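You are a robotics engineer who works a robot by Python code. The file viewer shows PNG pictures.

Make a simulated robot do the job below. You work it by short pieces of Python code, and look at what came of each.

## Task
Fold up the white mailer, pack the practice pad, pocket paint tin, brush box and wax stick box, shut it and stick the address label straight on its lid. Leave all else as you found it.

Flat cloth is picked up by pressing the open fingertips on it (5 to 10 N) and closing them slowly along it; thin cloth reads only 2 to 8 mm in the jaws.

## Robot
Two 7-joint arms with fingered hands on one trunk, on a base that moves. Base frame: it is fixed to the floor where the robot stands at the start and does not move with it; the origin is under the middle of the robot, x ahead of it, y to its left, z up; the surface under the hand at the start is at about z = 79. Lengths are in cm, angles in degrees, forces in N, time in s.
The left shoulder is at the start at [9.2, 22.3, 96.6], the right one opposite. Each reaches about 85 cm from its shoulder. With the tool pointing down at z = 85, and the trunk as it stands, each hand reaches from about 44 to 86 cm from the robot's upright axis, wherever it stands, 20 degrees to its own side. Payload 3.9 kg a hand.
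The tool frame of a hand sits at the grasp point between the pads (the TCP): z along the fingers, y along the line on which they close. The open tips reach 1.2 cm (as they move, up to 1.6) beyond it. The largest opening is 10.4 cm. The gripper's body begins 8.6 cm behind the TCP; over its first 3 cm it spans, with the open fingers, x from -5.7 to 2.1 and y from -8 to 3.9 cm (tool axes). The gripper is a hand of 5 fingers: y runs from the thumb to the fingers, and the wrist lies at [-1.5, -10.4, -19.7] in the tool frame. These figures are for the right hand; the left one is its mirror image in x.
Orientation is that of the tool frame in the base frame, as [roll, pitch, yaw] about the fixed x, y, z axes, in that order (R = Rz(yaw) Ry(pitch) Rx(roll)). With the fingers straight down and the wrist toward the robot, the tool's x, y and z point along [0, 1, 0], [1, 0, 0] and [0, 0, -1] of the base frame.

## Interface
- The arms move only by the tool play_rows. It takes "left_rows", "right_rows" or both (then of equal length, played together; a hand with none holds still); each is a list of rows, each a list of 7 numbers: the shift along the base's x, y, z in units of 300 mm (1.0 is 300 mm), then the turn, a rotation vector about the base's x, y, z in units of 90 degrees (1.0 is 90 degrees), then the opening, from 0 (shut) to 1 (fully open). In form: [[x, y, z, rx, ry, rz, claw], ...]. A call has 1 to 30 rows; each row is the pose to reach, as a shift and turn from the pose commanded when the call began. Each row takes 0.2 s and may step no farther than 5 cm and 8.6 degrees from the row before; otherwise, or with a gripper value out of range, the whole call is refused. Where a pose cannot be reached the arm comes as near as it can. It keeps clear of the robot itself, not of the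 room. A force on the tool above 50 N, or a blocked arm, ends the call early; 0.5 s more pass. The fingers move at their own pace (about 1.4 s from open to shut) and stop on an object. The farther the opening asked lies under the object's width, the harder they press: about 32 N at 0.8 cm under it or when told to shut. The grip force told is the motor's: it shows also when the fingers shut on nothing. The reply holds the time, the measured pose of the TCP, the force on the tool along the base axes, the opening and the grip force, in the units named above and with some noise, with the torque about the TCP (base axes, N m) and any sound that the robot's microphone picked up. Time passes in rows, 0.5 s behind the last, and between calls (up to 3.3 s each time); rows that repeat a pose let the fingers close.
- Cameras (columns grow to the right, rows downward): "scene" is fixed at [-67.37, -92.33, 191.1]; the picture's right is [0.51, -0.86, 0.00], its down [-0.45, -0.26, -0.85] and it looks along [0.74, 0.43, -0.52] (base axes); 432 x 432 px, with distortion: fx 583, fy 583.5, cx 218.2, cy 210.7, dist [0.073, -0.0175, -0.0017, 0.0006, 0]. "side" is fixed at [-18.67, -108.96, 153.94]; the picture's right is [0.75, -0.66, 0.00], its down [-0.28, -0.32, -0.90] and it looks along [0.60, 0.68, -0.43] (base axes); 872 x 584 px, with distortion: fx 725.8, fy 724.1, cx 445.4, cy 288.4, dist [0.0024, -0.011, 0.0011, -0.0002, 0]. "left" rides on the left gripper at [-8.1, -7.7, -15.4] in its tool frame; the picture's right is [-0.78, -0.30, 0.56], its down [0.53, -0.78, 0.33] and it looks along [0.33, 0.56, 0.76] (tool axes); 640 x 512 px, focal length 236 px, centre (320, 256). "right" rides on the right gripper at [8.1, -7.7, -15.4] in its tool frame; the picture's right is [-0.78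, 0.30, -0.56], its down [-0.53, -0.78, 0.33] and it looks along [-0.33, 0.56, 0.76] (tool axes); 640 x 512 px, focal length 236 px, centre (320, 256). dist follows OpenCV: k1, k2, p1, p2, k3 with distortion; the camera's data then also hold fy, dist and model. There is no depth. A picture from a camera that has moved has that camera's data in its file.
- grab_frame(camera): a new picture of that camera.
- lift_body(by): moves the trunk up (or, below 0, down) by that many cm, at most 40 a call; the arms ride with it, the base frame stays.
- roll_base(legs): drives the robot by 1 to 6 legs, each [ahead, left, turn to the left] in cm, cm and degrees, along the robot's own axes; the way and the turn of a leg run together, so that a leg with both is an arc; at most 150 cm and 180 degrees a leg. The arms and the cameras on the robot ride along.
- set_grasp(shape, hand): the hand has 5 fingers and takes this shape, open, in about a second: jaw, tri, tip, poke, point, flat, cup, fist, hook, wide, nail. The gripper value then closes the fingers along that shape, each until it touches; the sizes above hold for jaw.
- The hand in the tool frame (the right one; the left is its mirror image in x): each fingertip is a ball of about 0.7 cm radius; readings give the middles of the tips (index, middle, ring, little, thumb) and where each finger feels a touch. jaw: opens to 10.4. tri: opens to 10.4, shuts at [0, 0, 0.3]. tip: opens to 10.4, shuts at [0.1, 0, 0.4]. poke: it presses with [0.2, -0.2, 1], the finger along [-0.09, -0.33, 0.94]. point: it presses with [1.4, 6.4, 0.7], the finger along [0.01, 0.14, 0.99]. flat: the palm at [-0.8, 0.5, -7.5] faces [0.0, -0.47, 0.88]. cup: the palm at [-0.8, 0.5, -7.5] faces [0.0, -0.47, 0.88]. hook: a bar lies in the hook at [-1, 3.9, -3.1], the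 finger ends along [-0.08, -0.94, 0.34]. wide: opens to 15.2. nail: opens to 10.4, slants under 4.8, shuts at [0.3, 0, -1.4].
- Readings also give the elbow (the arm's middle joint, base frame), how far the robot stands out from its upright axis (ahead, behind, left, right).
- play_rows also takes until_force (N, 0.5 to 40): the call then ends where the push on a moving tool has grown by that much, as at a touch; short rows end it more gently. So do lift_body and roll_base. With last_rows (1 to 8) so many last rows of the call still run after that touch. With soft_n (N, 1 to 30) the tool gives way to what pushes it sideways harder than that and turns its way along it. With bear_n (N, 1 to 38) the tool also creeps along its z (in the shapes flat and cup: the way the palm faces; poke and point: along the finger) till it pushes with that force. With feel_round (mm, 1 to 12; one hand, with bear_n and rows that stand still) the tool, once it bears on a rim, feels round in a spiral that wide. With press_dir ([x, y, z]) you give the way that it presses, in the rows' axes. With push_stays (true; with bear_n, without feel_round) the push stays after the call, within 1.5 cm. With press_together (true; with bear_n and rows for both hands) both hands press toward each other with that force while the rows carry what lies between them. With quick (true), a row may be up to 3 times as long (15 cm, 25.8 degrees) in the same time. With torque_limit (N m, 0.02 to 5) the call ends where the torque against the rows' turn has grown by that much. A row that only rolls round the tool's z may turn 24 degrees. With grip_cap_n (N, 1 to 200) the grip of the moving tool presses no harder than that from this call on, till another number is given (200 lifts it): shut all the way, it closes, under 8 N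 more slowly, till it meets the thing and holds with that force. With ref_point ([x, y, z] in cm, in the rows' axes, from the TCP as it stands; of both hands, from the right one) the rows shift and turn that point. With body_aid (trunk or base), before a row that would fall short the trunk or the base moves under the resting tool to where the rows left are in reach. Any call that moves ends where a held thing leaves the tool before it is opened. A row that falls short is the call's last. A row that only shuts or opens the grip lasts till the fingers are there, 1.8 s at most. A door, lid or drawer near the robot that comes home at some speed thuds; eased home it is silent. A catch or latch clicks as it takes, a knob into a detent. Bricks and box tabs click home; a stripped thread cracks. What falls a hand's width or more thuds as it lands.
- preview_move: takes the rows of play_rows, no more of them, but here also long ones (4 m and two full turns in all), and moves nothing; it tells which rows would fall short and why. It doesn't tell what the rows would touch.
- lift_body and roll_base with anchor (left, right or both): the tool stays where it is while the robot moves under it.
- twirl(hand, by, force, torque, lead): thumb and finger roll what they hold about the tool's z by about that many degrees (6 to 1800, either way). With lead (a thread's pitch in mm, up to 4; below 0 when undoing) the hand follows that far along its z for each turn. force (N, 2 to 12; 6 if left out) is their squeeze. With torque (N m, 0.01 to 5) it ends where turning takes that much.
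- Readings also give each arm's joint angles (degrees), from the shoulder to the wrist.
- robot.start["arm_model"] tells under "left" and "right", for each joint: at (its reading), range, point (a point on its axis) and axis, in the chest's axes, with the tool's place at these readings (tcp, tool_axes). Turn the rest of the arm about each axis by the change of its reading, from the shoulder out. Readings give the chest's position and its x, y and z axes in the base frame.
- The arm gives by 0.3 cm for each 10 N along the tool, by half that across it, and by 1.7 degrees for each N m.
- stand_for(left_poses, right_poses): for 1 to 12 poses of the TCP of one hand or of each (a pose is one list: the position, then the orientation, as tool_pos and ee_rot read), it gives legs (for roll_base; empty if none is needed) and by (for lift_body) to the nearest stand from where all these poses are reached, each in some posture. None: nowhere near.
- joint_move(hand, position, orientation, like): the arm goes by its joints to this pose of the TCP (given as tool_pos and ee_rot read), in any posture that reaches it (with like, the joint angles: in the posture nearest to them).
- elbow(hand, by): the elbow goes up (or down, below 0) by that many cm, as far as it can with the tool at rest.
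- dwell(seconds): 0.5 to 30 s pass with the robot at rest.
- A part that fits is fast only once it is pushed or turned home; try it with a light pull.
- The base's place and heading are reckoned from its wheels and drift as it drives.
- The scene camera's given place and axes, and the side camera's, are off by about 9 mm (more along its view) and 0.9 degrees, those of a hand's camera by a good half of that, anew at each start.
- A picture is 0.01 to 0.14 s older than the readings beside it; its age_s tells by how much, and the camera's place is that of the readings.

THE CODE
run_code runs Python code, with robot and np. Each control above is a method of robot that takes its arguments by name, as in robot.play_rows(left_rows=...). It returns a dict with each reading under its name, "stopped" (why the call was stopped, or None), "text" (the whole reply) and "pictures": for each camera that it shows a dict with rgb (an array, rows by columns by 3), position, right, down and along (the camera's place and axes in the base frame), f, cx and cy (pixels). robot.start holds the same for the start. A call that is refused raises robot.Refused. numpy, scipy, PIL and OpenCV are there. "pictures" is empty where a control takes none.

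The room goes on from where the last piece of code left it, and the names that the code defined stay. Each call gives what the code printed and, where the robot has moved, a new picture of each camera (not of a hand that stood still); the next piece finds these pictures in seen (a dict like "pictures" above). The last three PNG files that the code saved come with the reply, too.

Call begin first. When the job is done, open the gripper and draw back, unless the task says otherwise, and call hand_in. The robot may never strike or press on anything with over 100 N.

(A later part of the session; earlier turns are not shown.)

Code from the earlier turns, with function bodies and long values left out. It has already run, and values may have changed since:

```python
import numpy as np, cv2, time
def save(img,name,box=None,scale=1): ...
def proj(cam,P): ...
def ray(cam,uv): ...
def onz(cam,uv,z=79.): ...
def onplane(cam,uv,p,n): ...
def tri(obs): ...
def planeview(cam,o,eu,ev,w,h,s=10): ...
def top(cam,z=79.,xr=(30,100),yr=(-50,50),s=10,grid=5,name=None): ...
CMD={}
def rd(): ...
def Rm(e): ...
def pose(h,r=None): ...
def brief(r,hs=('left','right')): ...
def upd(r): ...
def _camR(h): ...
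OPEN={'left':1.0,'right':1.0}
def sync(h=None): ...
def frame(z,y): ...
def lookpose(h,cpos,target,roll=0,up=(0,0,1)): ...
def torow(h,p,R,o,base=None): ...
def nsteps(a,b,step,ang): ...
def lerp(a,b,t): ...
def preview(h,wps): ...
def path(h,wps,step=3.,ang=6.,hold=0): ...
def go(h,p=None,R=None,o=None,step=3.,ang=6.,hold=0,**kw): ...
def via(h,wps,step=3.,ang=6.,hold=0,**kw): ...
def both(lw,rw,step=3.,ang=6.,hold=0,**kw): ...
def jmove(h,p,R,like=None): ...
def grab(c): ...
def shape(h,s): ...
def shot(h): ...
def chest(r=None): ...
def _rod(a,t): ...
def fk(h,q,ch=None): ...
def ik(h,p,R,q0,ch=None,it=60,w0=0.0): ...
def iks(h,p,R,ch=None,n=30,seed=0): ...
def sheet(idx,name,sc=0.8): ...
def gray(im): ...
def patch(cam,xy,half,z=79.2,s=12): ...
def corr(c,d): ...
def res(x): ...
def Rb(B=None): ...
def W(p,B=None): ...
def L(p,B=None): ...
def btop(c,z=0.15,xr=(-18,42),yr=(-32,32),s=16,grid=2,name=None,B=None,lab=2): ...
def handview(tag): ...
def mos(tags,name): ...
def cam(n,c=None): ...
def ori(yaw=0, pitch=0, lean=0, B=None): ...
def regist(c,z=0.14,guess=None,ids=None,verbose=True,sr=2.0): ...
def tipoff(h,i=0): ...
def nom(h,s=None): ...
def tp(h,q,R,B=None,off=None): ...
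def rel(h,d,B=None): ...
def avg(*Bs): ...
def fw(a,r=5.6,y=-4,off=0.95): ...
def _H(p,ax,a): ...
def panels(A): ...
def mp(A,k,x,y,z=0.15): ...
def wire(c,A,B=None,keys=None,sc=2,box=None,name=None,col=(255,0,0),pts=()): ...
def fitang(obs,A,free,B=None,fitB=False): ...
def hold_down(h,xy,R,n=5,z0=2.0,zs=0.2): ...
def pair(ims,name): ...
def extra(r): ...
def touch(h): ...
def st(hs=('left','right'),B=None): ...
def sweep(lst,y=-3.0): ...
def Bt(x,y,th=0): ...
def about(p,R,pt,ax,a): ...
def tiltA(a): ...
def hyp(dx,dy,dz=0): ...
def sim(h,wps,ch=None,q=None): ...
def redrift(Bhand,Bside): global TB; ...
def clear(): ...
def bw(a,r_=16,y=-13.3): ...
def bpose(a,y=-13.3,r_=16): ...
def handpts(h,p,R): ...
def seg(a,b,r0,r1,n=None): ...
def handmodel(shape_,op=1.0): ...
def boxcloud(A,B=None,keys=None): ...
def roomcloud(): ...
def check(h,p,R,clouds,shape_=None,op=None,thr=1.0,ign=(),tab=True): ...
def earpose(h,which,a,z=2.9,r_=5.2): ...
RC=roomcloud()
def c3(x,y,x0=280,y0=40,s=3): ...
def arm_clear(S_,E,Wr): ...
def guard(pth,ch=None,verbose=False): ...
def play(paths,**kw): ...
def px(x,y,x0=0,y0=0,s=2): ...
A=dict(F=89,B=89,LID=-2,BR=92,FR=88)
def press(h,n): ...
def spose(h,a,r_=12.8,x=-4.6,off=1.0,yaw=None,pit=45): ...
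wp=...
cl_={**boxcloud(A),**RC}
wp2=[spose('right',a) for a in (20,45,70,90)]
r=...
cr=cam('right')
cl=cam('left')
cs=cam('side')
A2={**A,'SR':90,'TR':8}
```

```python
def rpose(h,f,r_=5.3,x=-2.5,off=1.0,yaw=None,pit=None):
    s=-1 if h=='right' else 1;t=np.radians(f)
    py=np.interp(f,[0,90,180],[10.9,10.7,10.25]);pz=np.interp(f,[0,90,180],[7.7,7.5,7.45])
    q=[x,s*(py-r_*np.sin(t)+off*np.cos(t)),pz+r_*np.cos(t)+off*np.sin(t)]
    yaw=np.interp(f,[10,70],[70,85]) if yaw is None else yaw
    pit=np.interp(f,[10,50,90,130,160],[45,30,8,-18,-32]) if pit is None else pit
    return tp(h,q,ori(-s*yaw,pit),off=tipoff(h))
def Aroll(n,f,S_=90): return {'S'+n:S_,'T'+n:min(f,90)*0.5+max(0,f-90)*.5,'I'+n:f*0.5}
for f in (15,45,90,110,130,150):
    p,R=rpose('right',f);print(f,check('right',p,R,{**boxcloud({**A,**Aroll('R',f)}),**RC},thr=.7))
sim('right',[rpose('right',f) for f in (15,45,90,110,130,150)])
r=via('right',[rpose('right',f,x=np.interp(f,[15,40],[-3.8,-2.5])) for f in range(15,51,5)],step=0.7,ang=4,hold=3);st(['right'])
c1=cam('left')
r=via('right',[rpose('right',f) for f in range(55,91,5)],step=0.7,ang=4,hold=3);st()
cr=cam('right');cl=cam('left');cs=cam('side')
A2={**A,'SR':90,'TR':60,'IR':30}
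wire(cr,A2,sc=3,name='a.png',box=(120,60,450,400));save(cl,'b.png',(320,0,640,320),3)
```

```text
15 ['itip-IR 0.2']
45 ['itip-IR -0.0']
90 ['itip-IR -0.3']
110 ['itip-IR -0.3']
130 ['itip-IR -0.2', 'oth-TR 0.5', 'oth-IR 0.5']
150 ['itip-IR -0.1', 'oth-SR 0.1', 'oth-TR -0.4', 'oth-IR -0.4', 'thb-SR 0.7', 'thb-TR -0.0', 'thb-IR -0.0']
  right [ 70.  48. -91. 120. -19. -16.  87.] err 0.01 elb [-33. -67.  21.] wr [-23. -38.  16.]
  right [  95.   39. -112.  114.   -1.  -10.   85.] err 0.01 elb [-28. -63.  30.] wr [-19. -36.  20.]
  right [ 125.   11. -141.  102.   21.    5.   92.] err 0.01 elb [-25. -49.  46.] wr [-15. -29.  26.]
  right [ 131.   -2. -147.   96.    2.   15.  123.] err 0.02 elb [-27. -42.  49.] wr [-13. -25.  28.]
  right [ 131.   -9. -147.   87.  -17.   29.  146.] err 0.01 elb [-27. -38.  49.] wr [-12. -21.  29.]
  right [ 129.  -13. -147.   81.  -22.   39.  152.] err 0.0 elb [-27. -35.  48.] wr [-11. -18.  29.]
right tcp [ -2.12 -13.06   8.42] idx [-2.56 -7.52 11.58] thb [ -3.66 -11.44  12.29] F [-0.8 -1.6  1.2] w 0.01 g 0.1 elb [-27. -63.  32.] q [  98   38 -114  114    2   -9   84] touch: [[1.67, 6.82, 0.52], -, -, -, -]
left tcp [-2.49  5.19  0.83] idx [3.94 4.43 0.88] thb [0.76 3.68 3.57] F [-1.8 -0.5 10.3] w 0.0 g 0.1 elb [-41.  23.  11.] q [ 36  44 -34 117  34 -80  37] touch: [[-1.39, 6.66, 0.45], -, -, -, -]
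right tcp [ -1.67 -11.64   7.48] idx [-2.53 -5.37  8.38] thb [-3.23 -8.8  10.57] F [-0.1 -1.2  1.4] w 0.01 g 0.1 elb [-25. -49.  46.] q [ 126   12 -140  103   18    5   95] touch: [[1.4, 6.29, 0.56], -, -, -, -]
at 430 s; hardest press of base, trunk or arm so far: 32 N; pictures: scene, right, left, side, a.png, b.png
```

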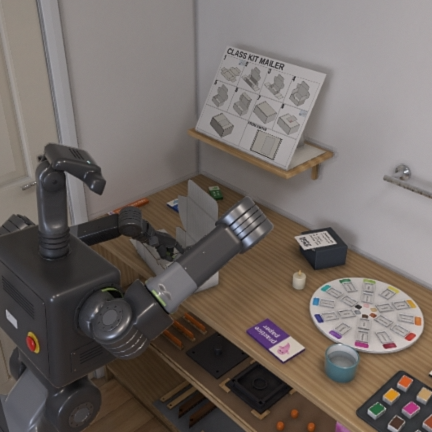

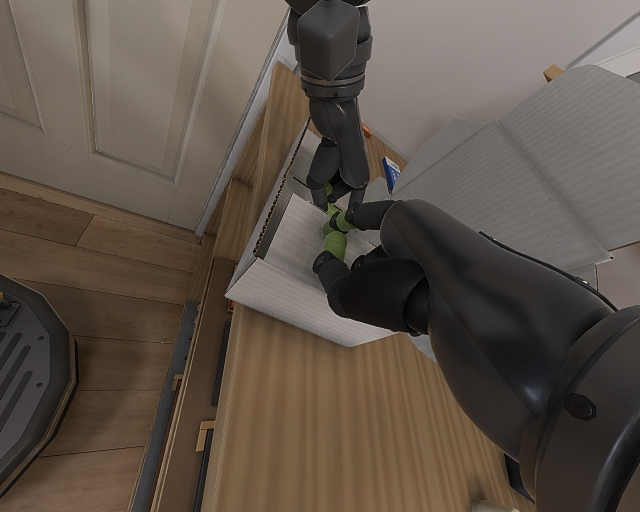

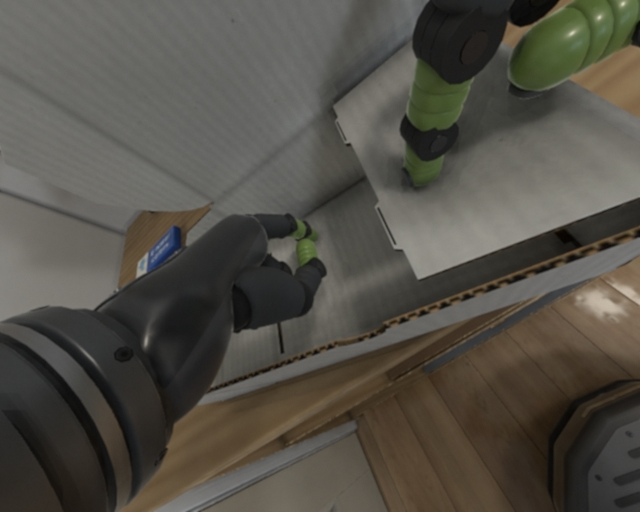

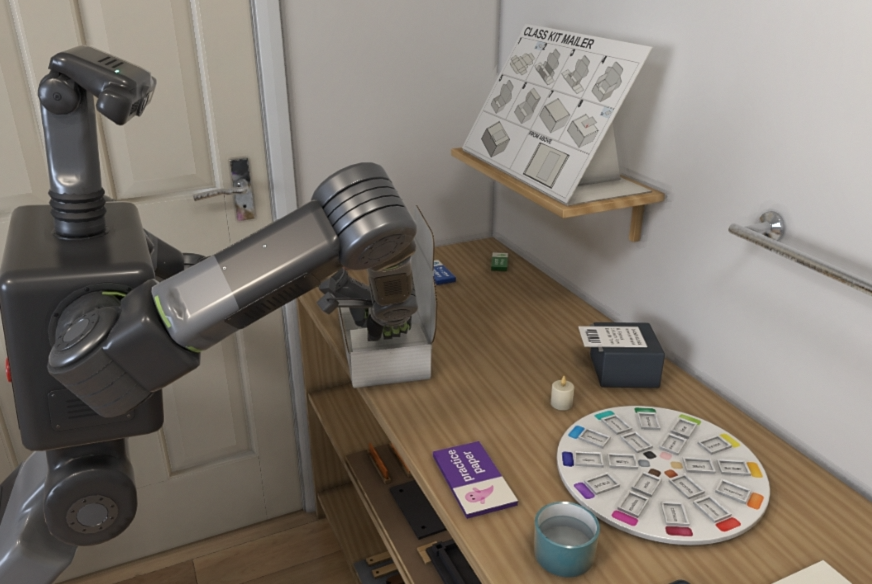

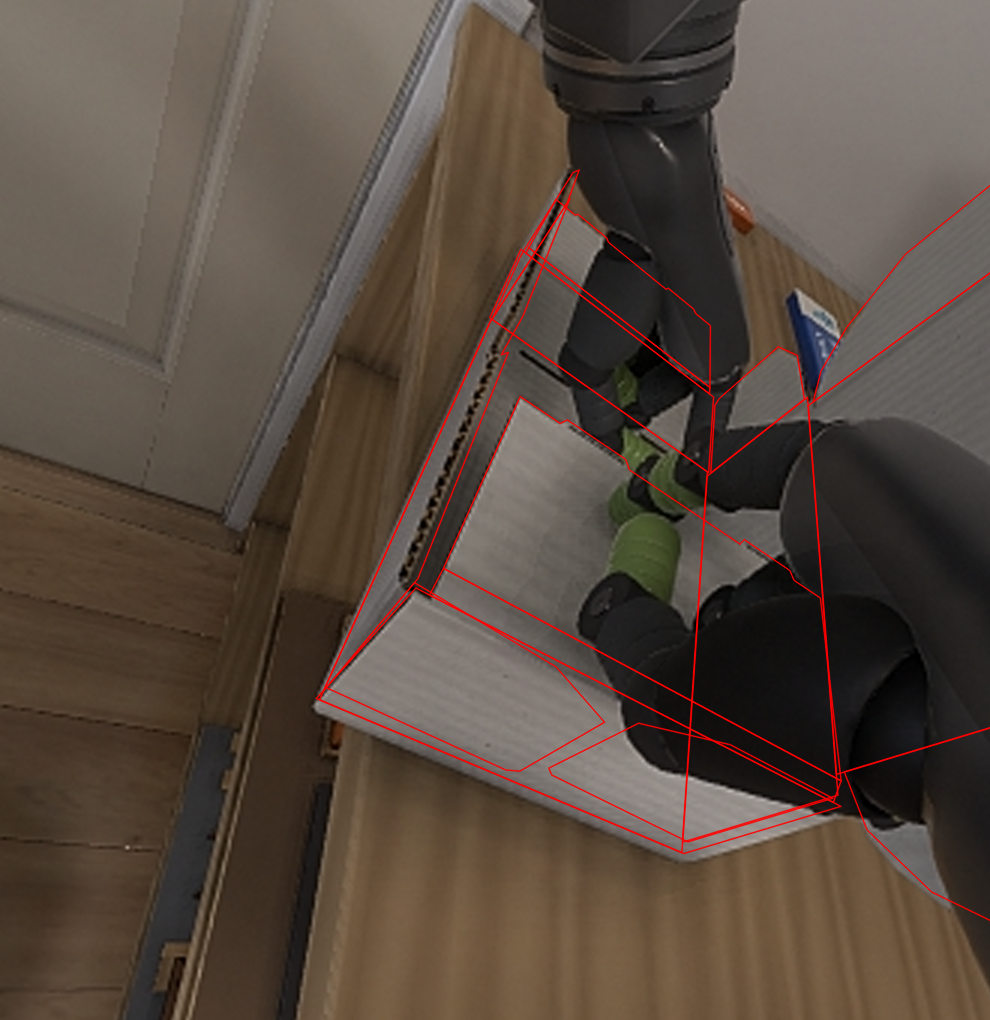

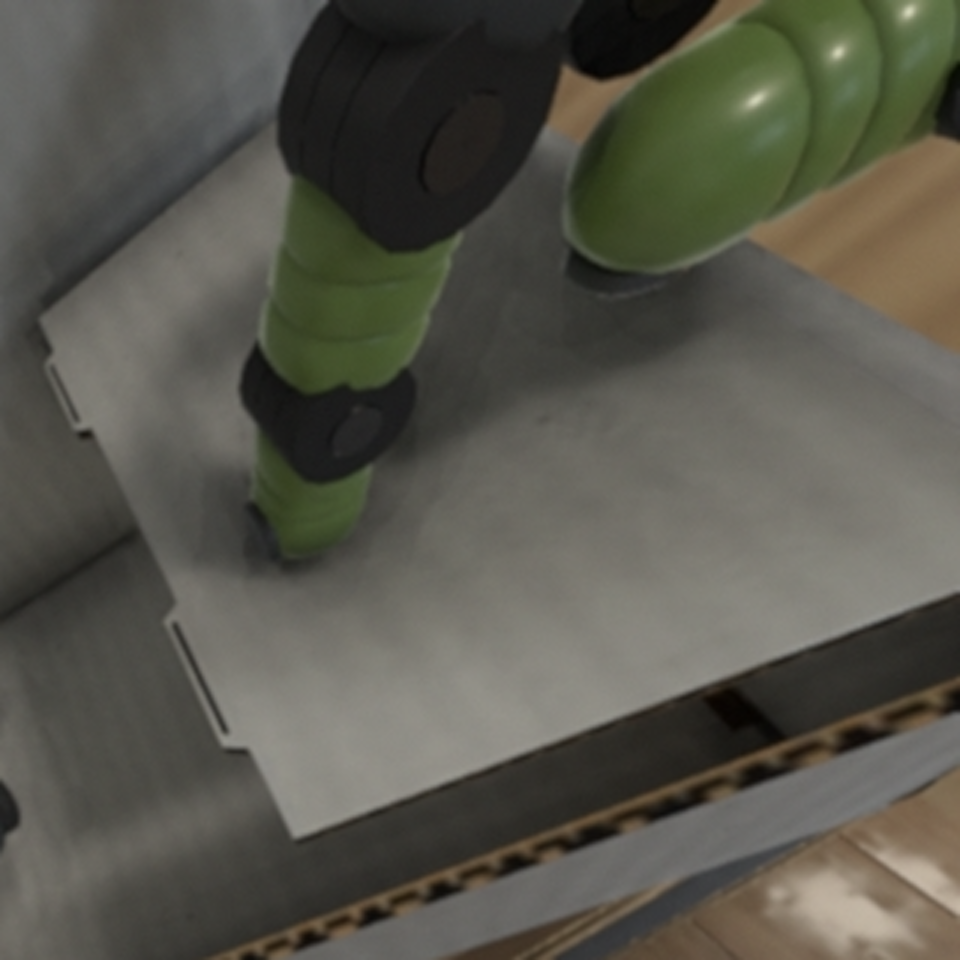

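```python
wp=[rpose('right',f,yaw=85) for f in (80,65,50,35)]+[tp('right',[-2.5,-12,12.6],ori(85,38)),tp('right',[-2.5,-18,12],ori(85,38)),tp('right',[-2.5,-24,14],ori(85,38))]
r=via('right',wp,step=1.2,ang=5,hold=1);st()
shape('right','jaw');print(rd()['right_fingertips'])
cr=cam('right');cs=cam('side')
A2={**A,'SR':62,'TR':30,'IR':20}
wire(cr,A2,sc=3,name='a.png',box=(100,60,450,400))
```

```text
left tcp [-2.5   5.14  0.82] idx [3.93 4.41 0.85] thb [0.76 3.64 3.55] F [-1.2 -0.2  9.8] w 9.57 g 0.0 elb [-41.  23.  11.] q [ 36  44 -34 117  33 -80  37] touch: [[-1.44, 6.67, 0.52], -, -, -, -]
right tcp [ -1.67 -29.19   9.86] idx [ -2.7  -24.15  13.66] thb [ -3.39 -28.24  13.88] F [ 0.3  0.5 -0.1] w 0.01 g 0.1 elb [-40. -74.  29.] q [  88   69 -105  116   -7   22   77] 
[[0.61, 5.81, 0.34], [-1.13, 5.55, 0.33], [-2.7, 5.03, 0.21], [-4.23, 4.64, -1.35], [0.01, -5.76, 0.17]]
at 437 s; hardest press of base, trunk or arm so far: 32 N; pictures: scene, right, side, a.png
```

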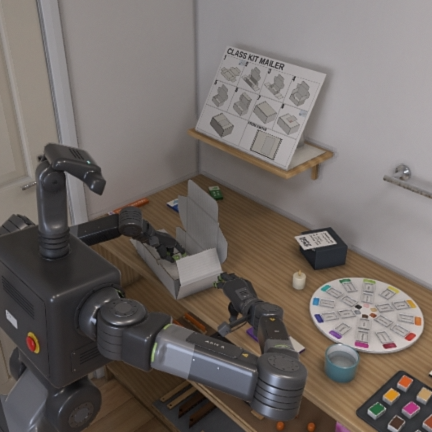

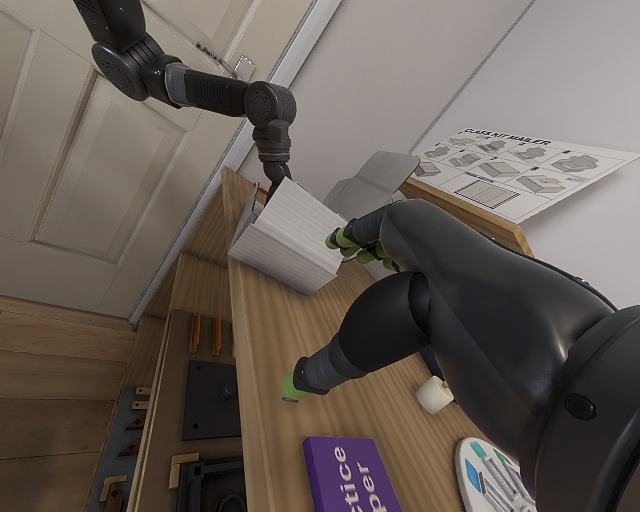

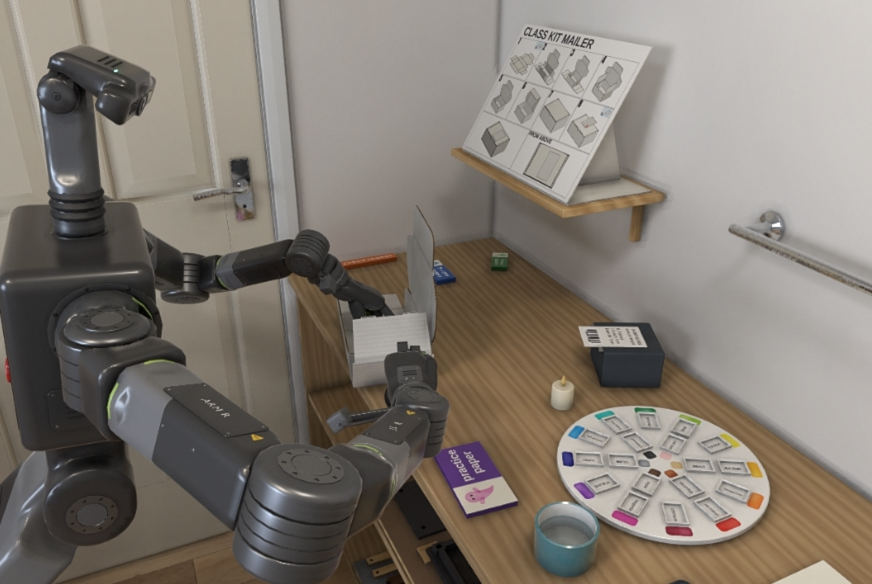

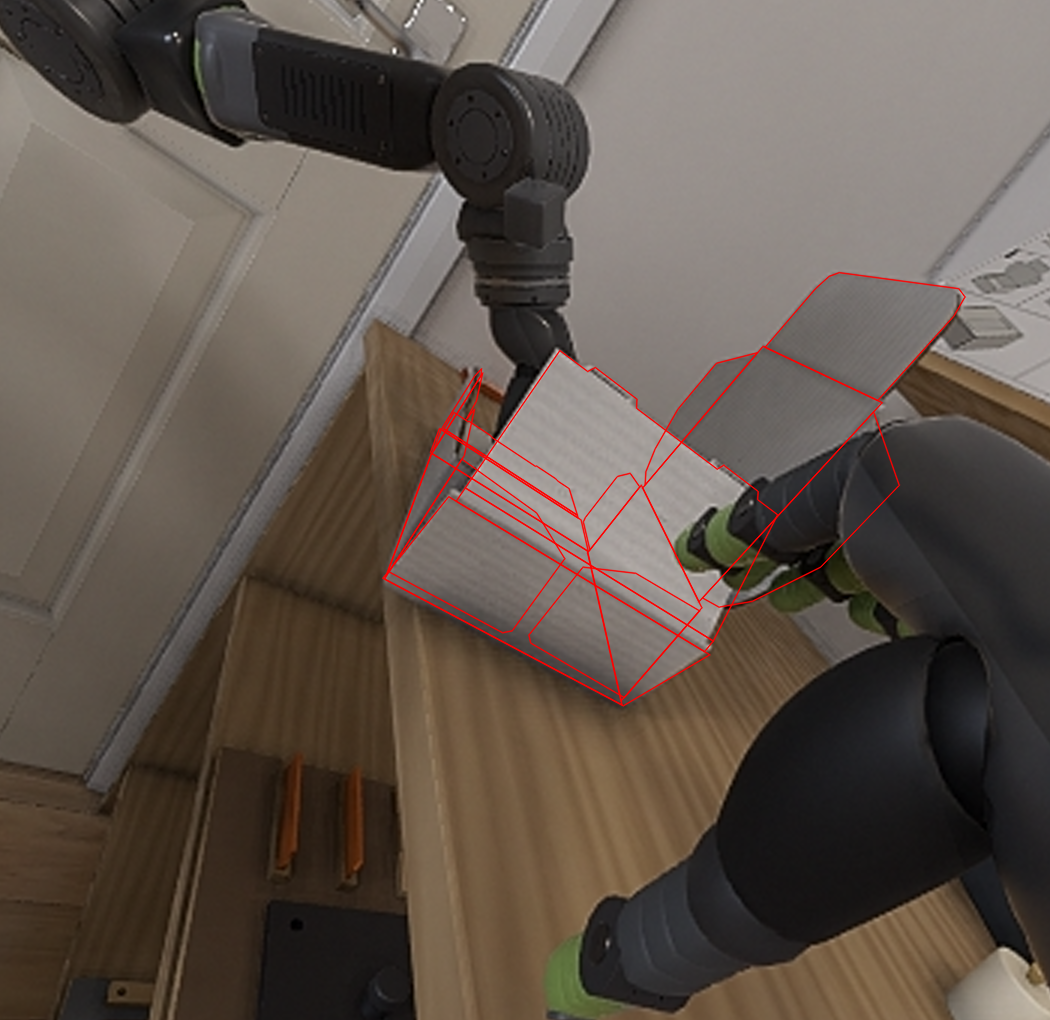

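```python
def jpose(h,iy,iz,pit,d,x=-1.2,yaw=90):
    s=-1 if h=='right' else 1
    R=ori(-s*yaw,pit);o=np.clip((d-1.4)/10.35,0,1)
    return (W([x,s*iy,iz])-R.apply([0,min(d,11.7)/2,0.35]),R,o)
JK=[(0,15.5,12.3,38,11.7),(45,7.6,12.0,33,11.7),(70,5.9,10.3,26,11.7),(90,5.3,8.5,19,11.2),(115,5.4,6.1,10,8.0),(135,6.2,4.4,0,5.7),(155,7.6,3.5,-8,4.3),(180,9.3,3.3,-13,2.6)]
def jp(h,f):
    K=np.array(JK);return jpose(h,*[np.interp(f,K[:,0],K[:,i]) for i in range(1,5)])
for f in (45,70,90,115,135,155,170,180):
    p,R,o=jp('right',f);print(f,L(p+R.apply([0,-(o*10.35+1.4)/2,.25])),check('right',p,R,{**boxcloud({**A,**Aroll('R',f)}),**RC},op=o,thr=.6))
wp=[jp('right',f)[:2] for f in (0,45,90,115,135,155,180)]
sim('right',wp);preview('right',wp)
lp=handmodel('point');pl_,Rl_=pose('left');Lc=np.vstack(list(lp.values()));Lc[:,0]*=-1;LC=pl_+Rl_.apply(Lc[:,:3])
for f in (90,135,180):
    p,R,o=jp('right',f);M=np.vstack(list(handmodel('jaw',o).values()));c=p+R.apply(M[:,:3])
    print(f,'hand-hand',(np.linalg.norm(c[:,None]-LC[None],axis=2)-M[:,3][:,None]-Lc[:,3][None]).min().round(1))
```

```text
45 [ -1.2  -17.47   5.71] ['itip-IR -0.1', 'oth-IR -0.1']
70 [ -1.2  -16.46   5.26] ['itip-IR -0.1', 'oth-IR -0.2']
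90 [ -1.2  -15.92   4.95] ['itip-IR -0.1', 'oth-IR -0.2']
115 [ -1.2  -13.3    4.81] ['itip-IR -0.1', 'oth-IR -0.2']
135 [ -1.2 -11.9   4.5] ['itip-IR -0.1', 'oth-IR -0.2', 'thb-FR 0.6', 'thb-SR 0.4', 'thb-TR 0.5', 'ttip-FR 0.4', 'ttip-SR 0.3']
155 [ -1.2  -11.84   4.2 ] ['itip-IR -0.0', 'oth-IR -0.1', 'thb-FR 0.4', 'thb-SR 0.3', 'thb-TR 0.3', 'ttip-FR 0.3', 'ttip-SR 0.2']
170 [ -1.2  -11.82   4.1 ] ['itip-IR 0.1', 'oth-IR 0.1', 'thb-FR 0.4', 'thb-SR 0.3', 'thb-TR 0.3', 'ttip-FR 0.3', 'ttip-SR 0.2']
180 [ -1.2  -11.81   3.98] ['itip-IR 0.2', 'oth-BR 0.5', 'oth-IR 0.2', 'thb-FR 0.4', 'thb-SR 0.3', 'thb-TR 0.4', 'ttip-FR 0.2', 'ttip-SR 0.2']
  right [  87.   52. -104.  108.   -5.   19.   78.] err 0.0 elb [-33. -68.  28.] wr [-16. -45.  18.]
  right [  95.   38. -111.  104.   -6.   10.   87.] err 0.0 elb [-27. -62.  31.] wr [-14. -37.  20.]
  right [ 111.   23. -128.  100.   -2.    7.   98.] err 0.0 elb [-24. -55.  38.] wr [-13. -32.  22.]
  right [ 118.   12. -136.   95.    1.    9.  105.] err 0.02 elb [-24. -49.  42.] wr [-13. -28.  23.]
  right [ 123.   -0. -144.   90.    5.   14.  112.] err 0.03 elb [-25. -42.  45.] wr [-12. -24.  24.]
  right [ 125.   -6. -147.   87.   -3.   20.  124.] err 0.01 elb [-25. -39.  46.] wr [-11. -22.  25.]
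  right [ 126.   -8. -147.   85.  -12.   24.  134.] err 0.01 elb [-26. -38.  46.] wr [-11. -21.  26.]
every row is in reach
right fingertips at the last pose, as now bent (base frame): [[51.0, -11.8, 81.3], [52.6, -12.5, 81.1], [54.0, -13.2, 81.5], [55.5, -13.8, 83.4], [46.0, -22.0, 84.0]]
90 hand-hand 6.2
135 hand-hand 5.5
180 hand-hand 6.0
at 437 s; hardest press of base, trunk or arm so far: 32 N; pictures: scene, side
```

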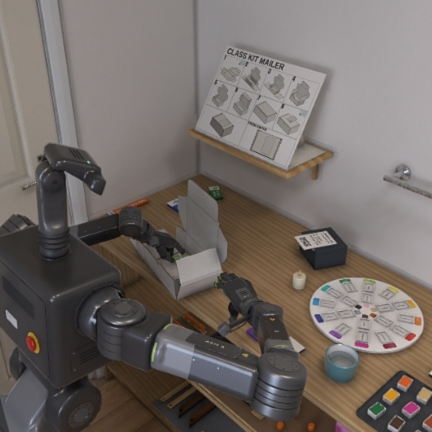

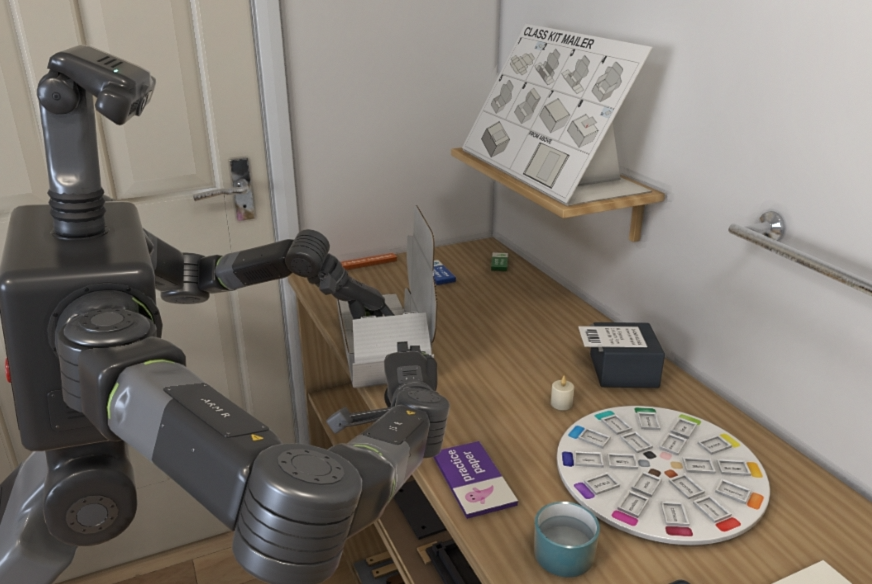

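```python
r=via('right',[jp('right',0)],step=1.5,ang=4)
r=via('right',[jp('right',f) for f in (45,58,70,80,90)],step=0.8,ang=4,hold=3,grip_cap_n=12);st(['right'])
r=via('right',[jp('right',f) for f in range(95,136,5)],step=0.6,ang=3,hold=4);st();print(rd()['right_fingertips'])
cr=cam('right');cl=cam('left');cs=cam('side')
A2={**A,'SR':90,'TR':80,'IR':55}
wire(cr,A2,sc=3,name='a.png',box=(120,100,450,450));wire(cl,A2,sc=3,name='b.png',box=(300,0,640,320),keys=['base','SR','TR','IR'])
```

```text
right tcp [ -1.24 -10.85   7.02] idx [-1.85 -5.44  8.59] thb [ -1.18 -16.26   5.01] F [-0.3 -0.5  1.4] w 9.72 g 0.0 elb [-24. -55.  38.] q [ 111   23 -128  101    0    6   95] touch: [-, [-0.95, 5.89, 1.06], -, -, -]
left tcp [-2.47  5.19  0.81] idx [3.95 4.38 0.9 ] thb [0.79 3.68 3.54] F [-1.3 -0.8 10.1] w 9.61 g 0.1 elb [-41.  23.  11.] q [ 36  44 -34 117  34 -80  37] touch: [[-1.36, 6.7, 0.55], -, -, -, -]
right tcp [-1.3  -8.97  4.65] idx [-1.84 -4.37  4.11] thb [ -1.24 -13.3    4.09] F [0.1 0.3 1.6] w 9.28 g 4.9 elb [-25. -42.  46.] q [ 124   -1 -144   91    8   14  109] touch: [[0.61, 4.37, 1.1], -, -, -, -]
[[0.51, 4.61, 0.54], [-0.99, 5.26, 0.4], [-2.74, 4.79, 0.01], [-4.29, 4.89, -1.4], [-0.04, -4.33, 0.56]]
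at 447 s; hardest press of base, trunk or arm so far: 32 N; pictures: scene, right, left, side, a.png, b.png
```

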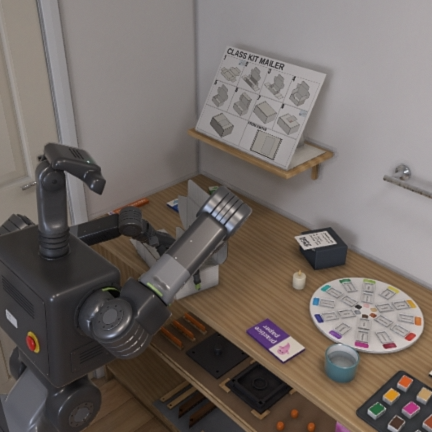

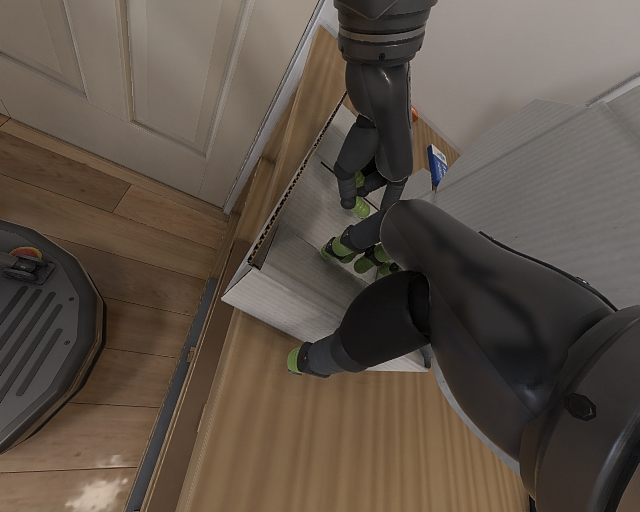

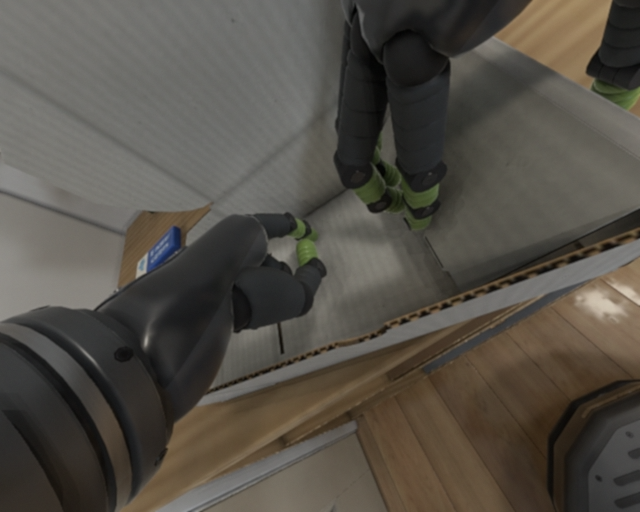

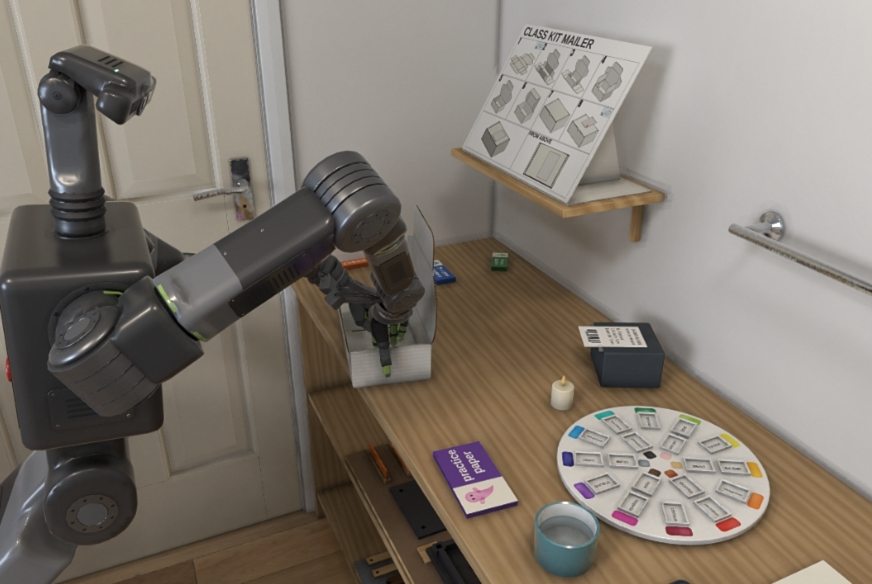

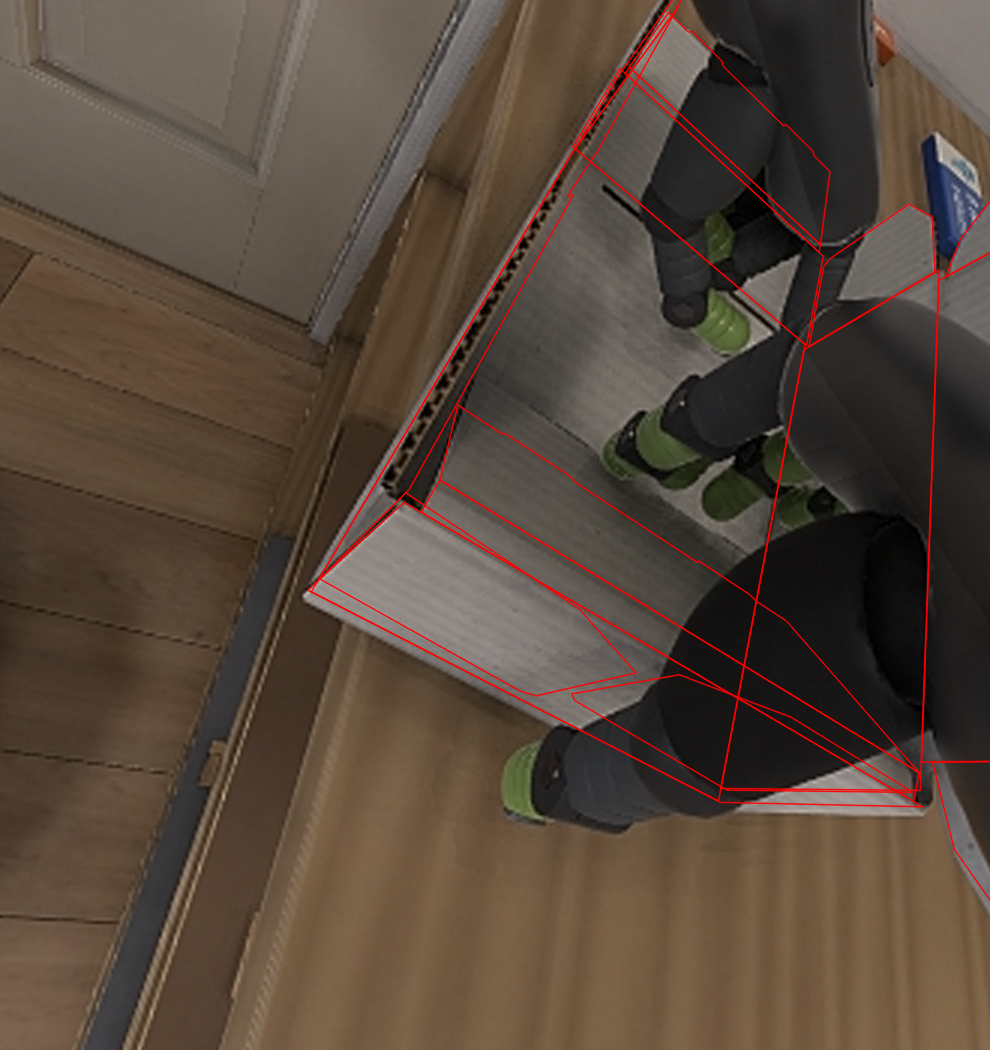

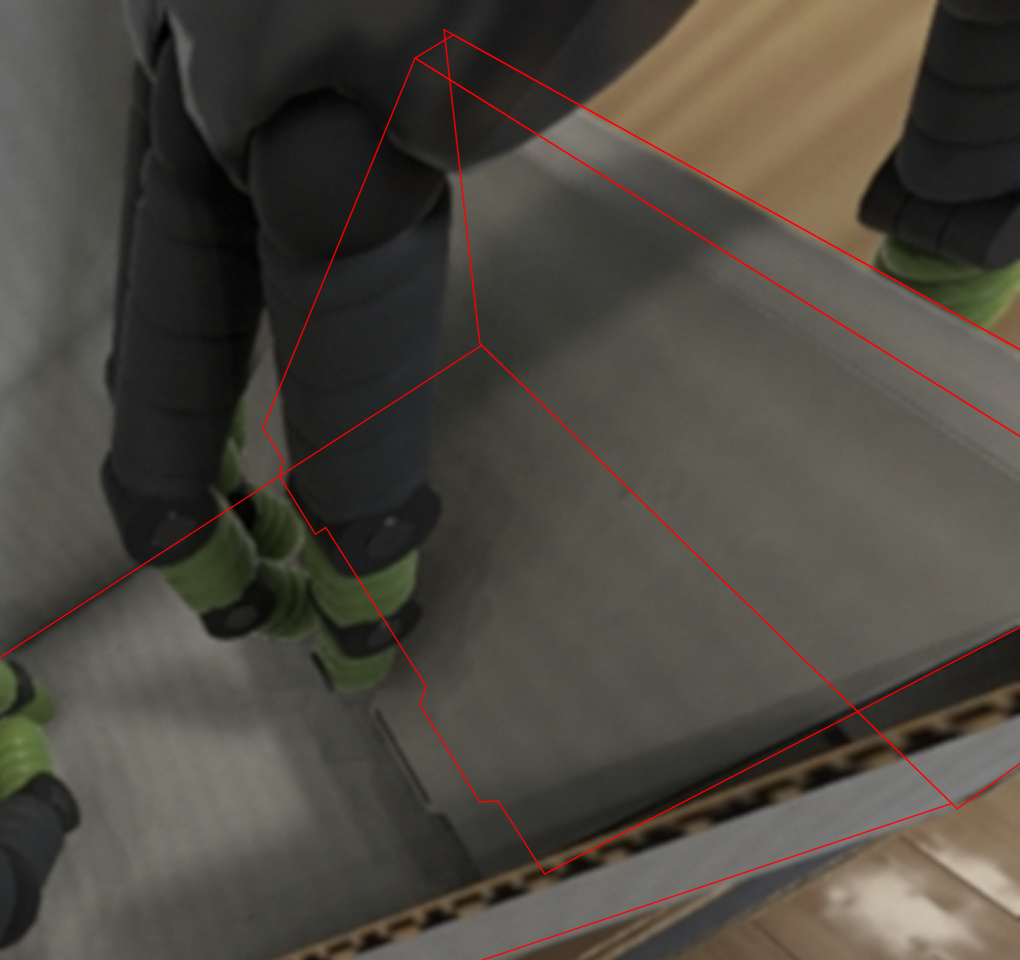

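```python
p,R=CMD['right']
r=play({'right':[(p,R,OPEN['right'])]*8});st(['right']);print(rd()['right_fingertips'],OPEN['right'])
r=play({'right':[(p,R,OPEN['right']-0.04)]*2});st(['right']);print(rd()['right_fingertips'],OPEN['right'])
```

```text
right tcp [-1.22 -9.02  4.7 ] idx [-1.81 -4.24  4.07] thb [ -1.16 -13.35   4.14] F [0.1 0.2 1.2] w 9.28 g 5.5 elb [-24. -42.  46.] q [ 124    0 -144   92    8   14  109] touch: [[0.59, 4.44, 1.08], -, -, -, -]
[[0.57, 4.78, 0.63], [-0.99, 5.26, 0.4], [-2.74, 4.79, 0.01], [-4.29, 4.89, -1.4], [-0.04, -4.33, 0.56]] 0.4154589371980677
right tcp [-1.2  -9.07  4.65] idx [-1.89 -4.18  4.07] thb [ -1.14 -13.4    4.09] F [-0.3  0.4  0.9] w 9.28 g 5.2 elb [-25. -42.  46.] q [ 124    0 -144   92    8   14  109] touch: [[0.57, 4.48, 1.11], -, -, -, -]
[[0.66, 4.89, 0.58], [-0.99, 5.26, 0.4], [-2.74, 4.79, 0.01], [-4.29, 4.89, -1.4], [-0.04, -4.33, 0.56]] 0.3754589371980677
at 457 s; hardest press of base, trunk or arm so far: 32 N; pictures: scene, left, side
```

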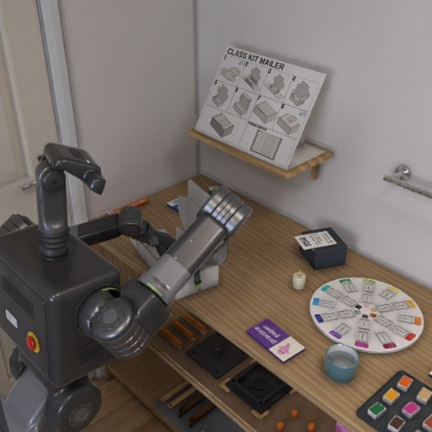

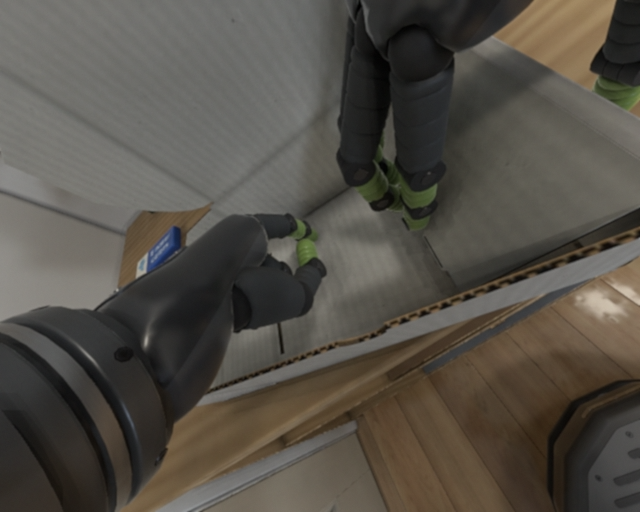

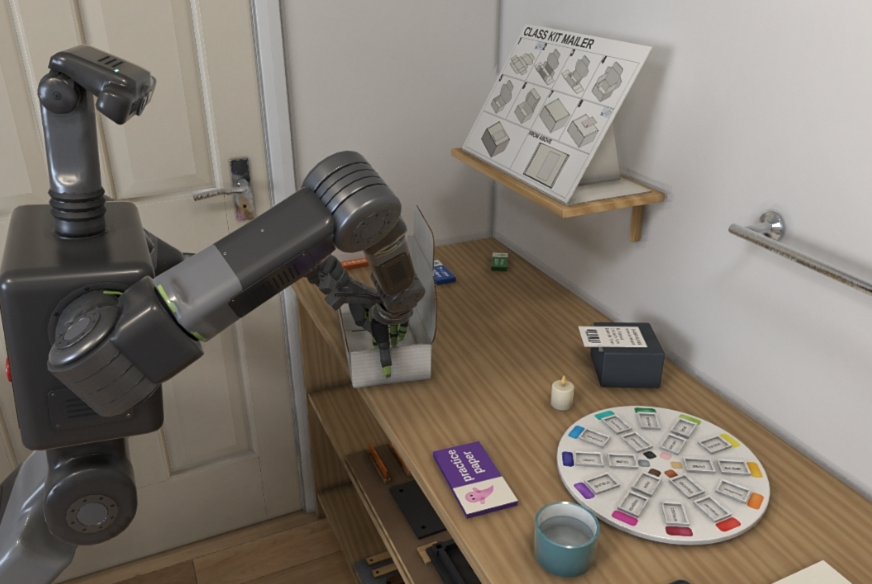

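```python
def jrig(h,iy,iz,pit,ytip=4.9,x=-1.2,yaw=90):
    s=-1 if h=='right' else 1
    R=ori(-s*yaw,pit);return (W([x,s*iy,iz])-R.apply([0,ytip,0.45]),R)
r=via('right',[jrig('right',5.2,4.2,-3),jrig('right',6.3,4.0,-7)],step=0.3,ang=1.5,hold=3);st();print(rd()['right_fingertips'])
cr=cam('right');cl=cam('left');cs=cam('side')
A2={**A,'SR':90,'TR':80,'IR':58}
wire(cr,A2,sc=3,name='a.png',box=(120,100,450,450));wire(cl,A2,sc=3,name='b.png',box=(300,0,640,320),keys=['base','SR','TR','IR'])
```

```text
left tcp [-2.36  5.28  0.71] idx [3.94 4.56 0.8 ] thb [0.9  3.78 3.45] F [-1.  -1.1 10.8] w 0.0 g 0.1 elb [-41.  23.  11.] q [ 36  44 -34 117  34 -80  37] touch: [[-1.4, 6.65, 0.45], -, -, -, -]
right tcp [ -1.1  -11.05   4.9 ] idx [-1.69 -5.98  3.84] thb [ -1.07 -15.42   4.86] F [0.4 2.2 0.8] w 9.31 g 5.2 elb [-25. -41.  47.] q [ 128   -3 -146   92   -4   18  123] touch: [[0.63, 4.72, 0.91], -, -, -, -]
[[0.59, 5.16, 0.45], [-0.99, 5.26, 0.4], [-2.74, 4.79, 0.01], [-4.29, 4.89, -1.4], [-0.04, -4.33, 0.56]]
at 464 s; hardest press of base, trunk or arm so far: 32 N; pictures: scene, right, left, side, a.png, b.png
```

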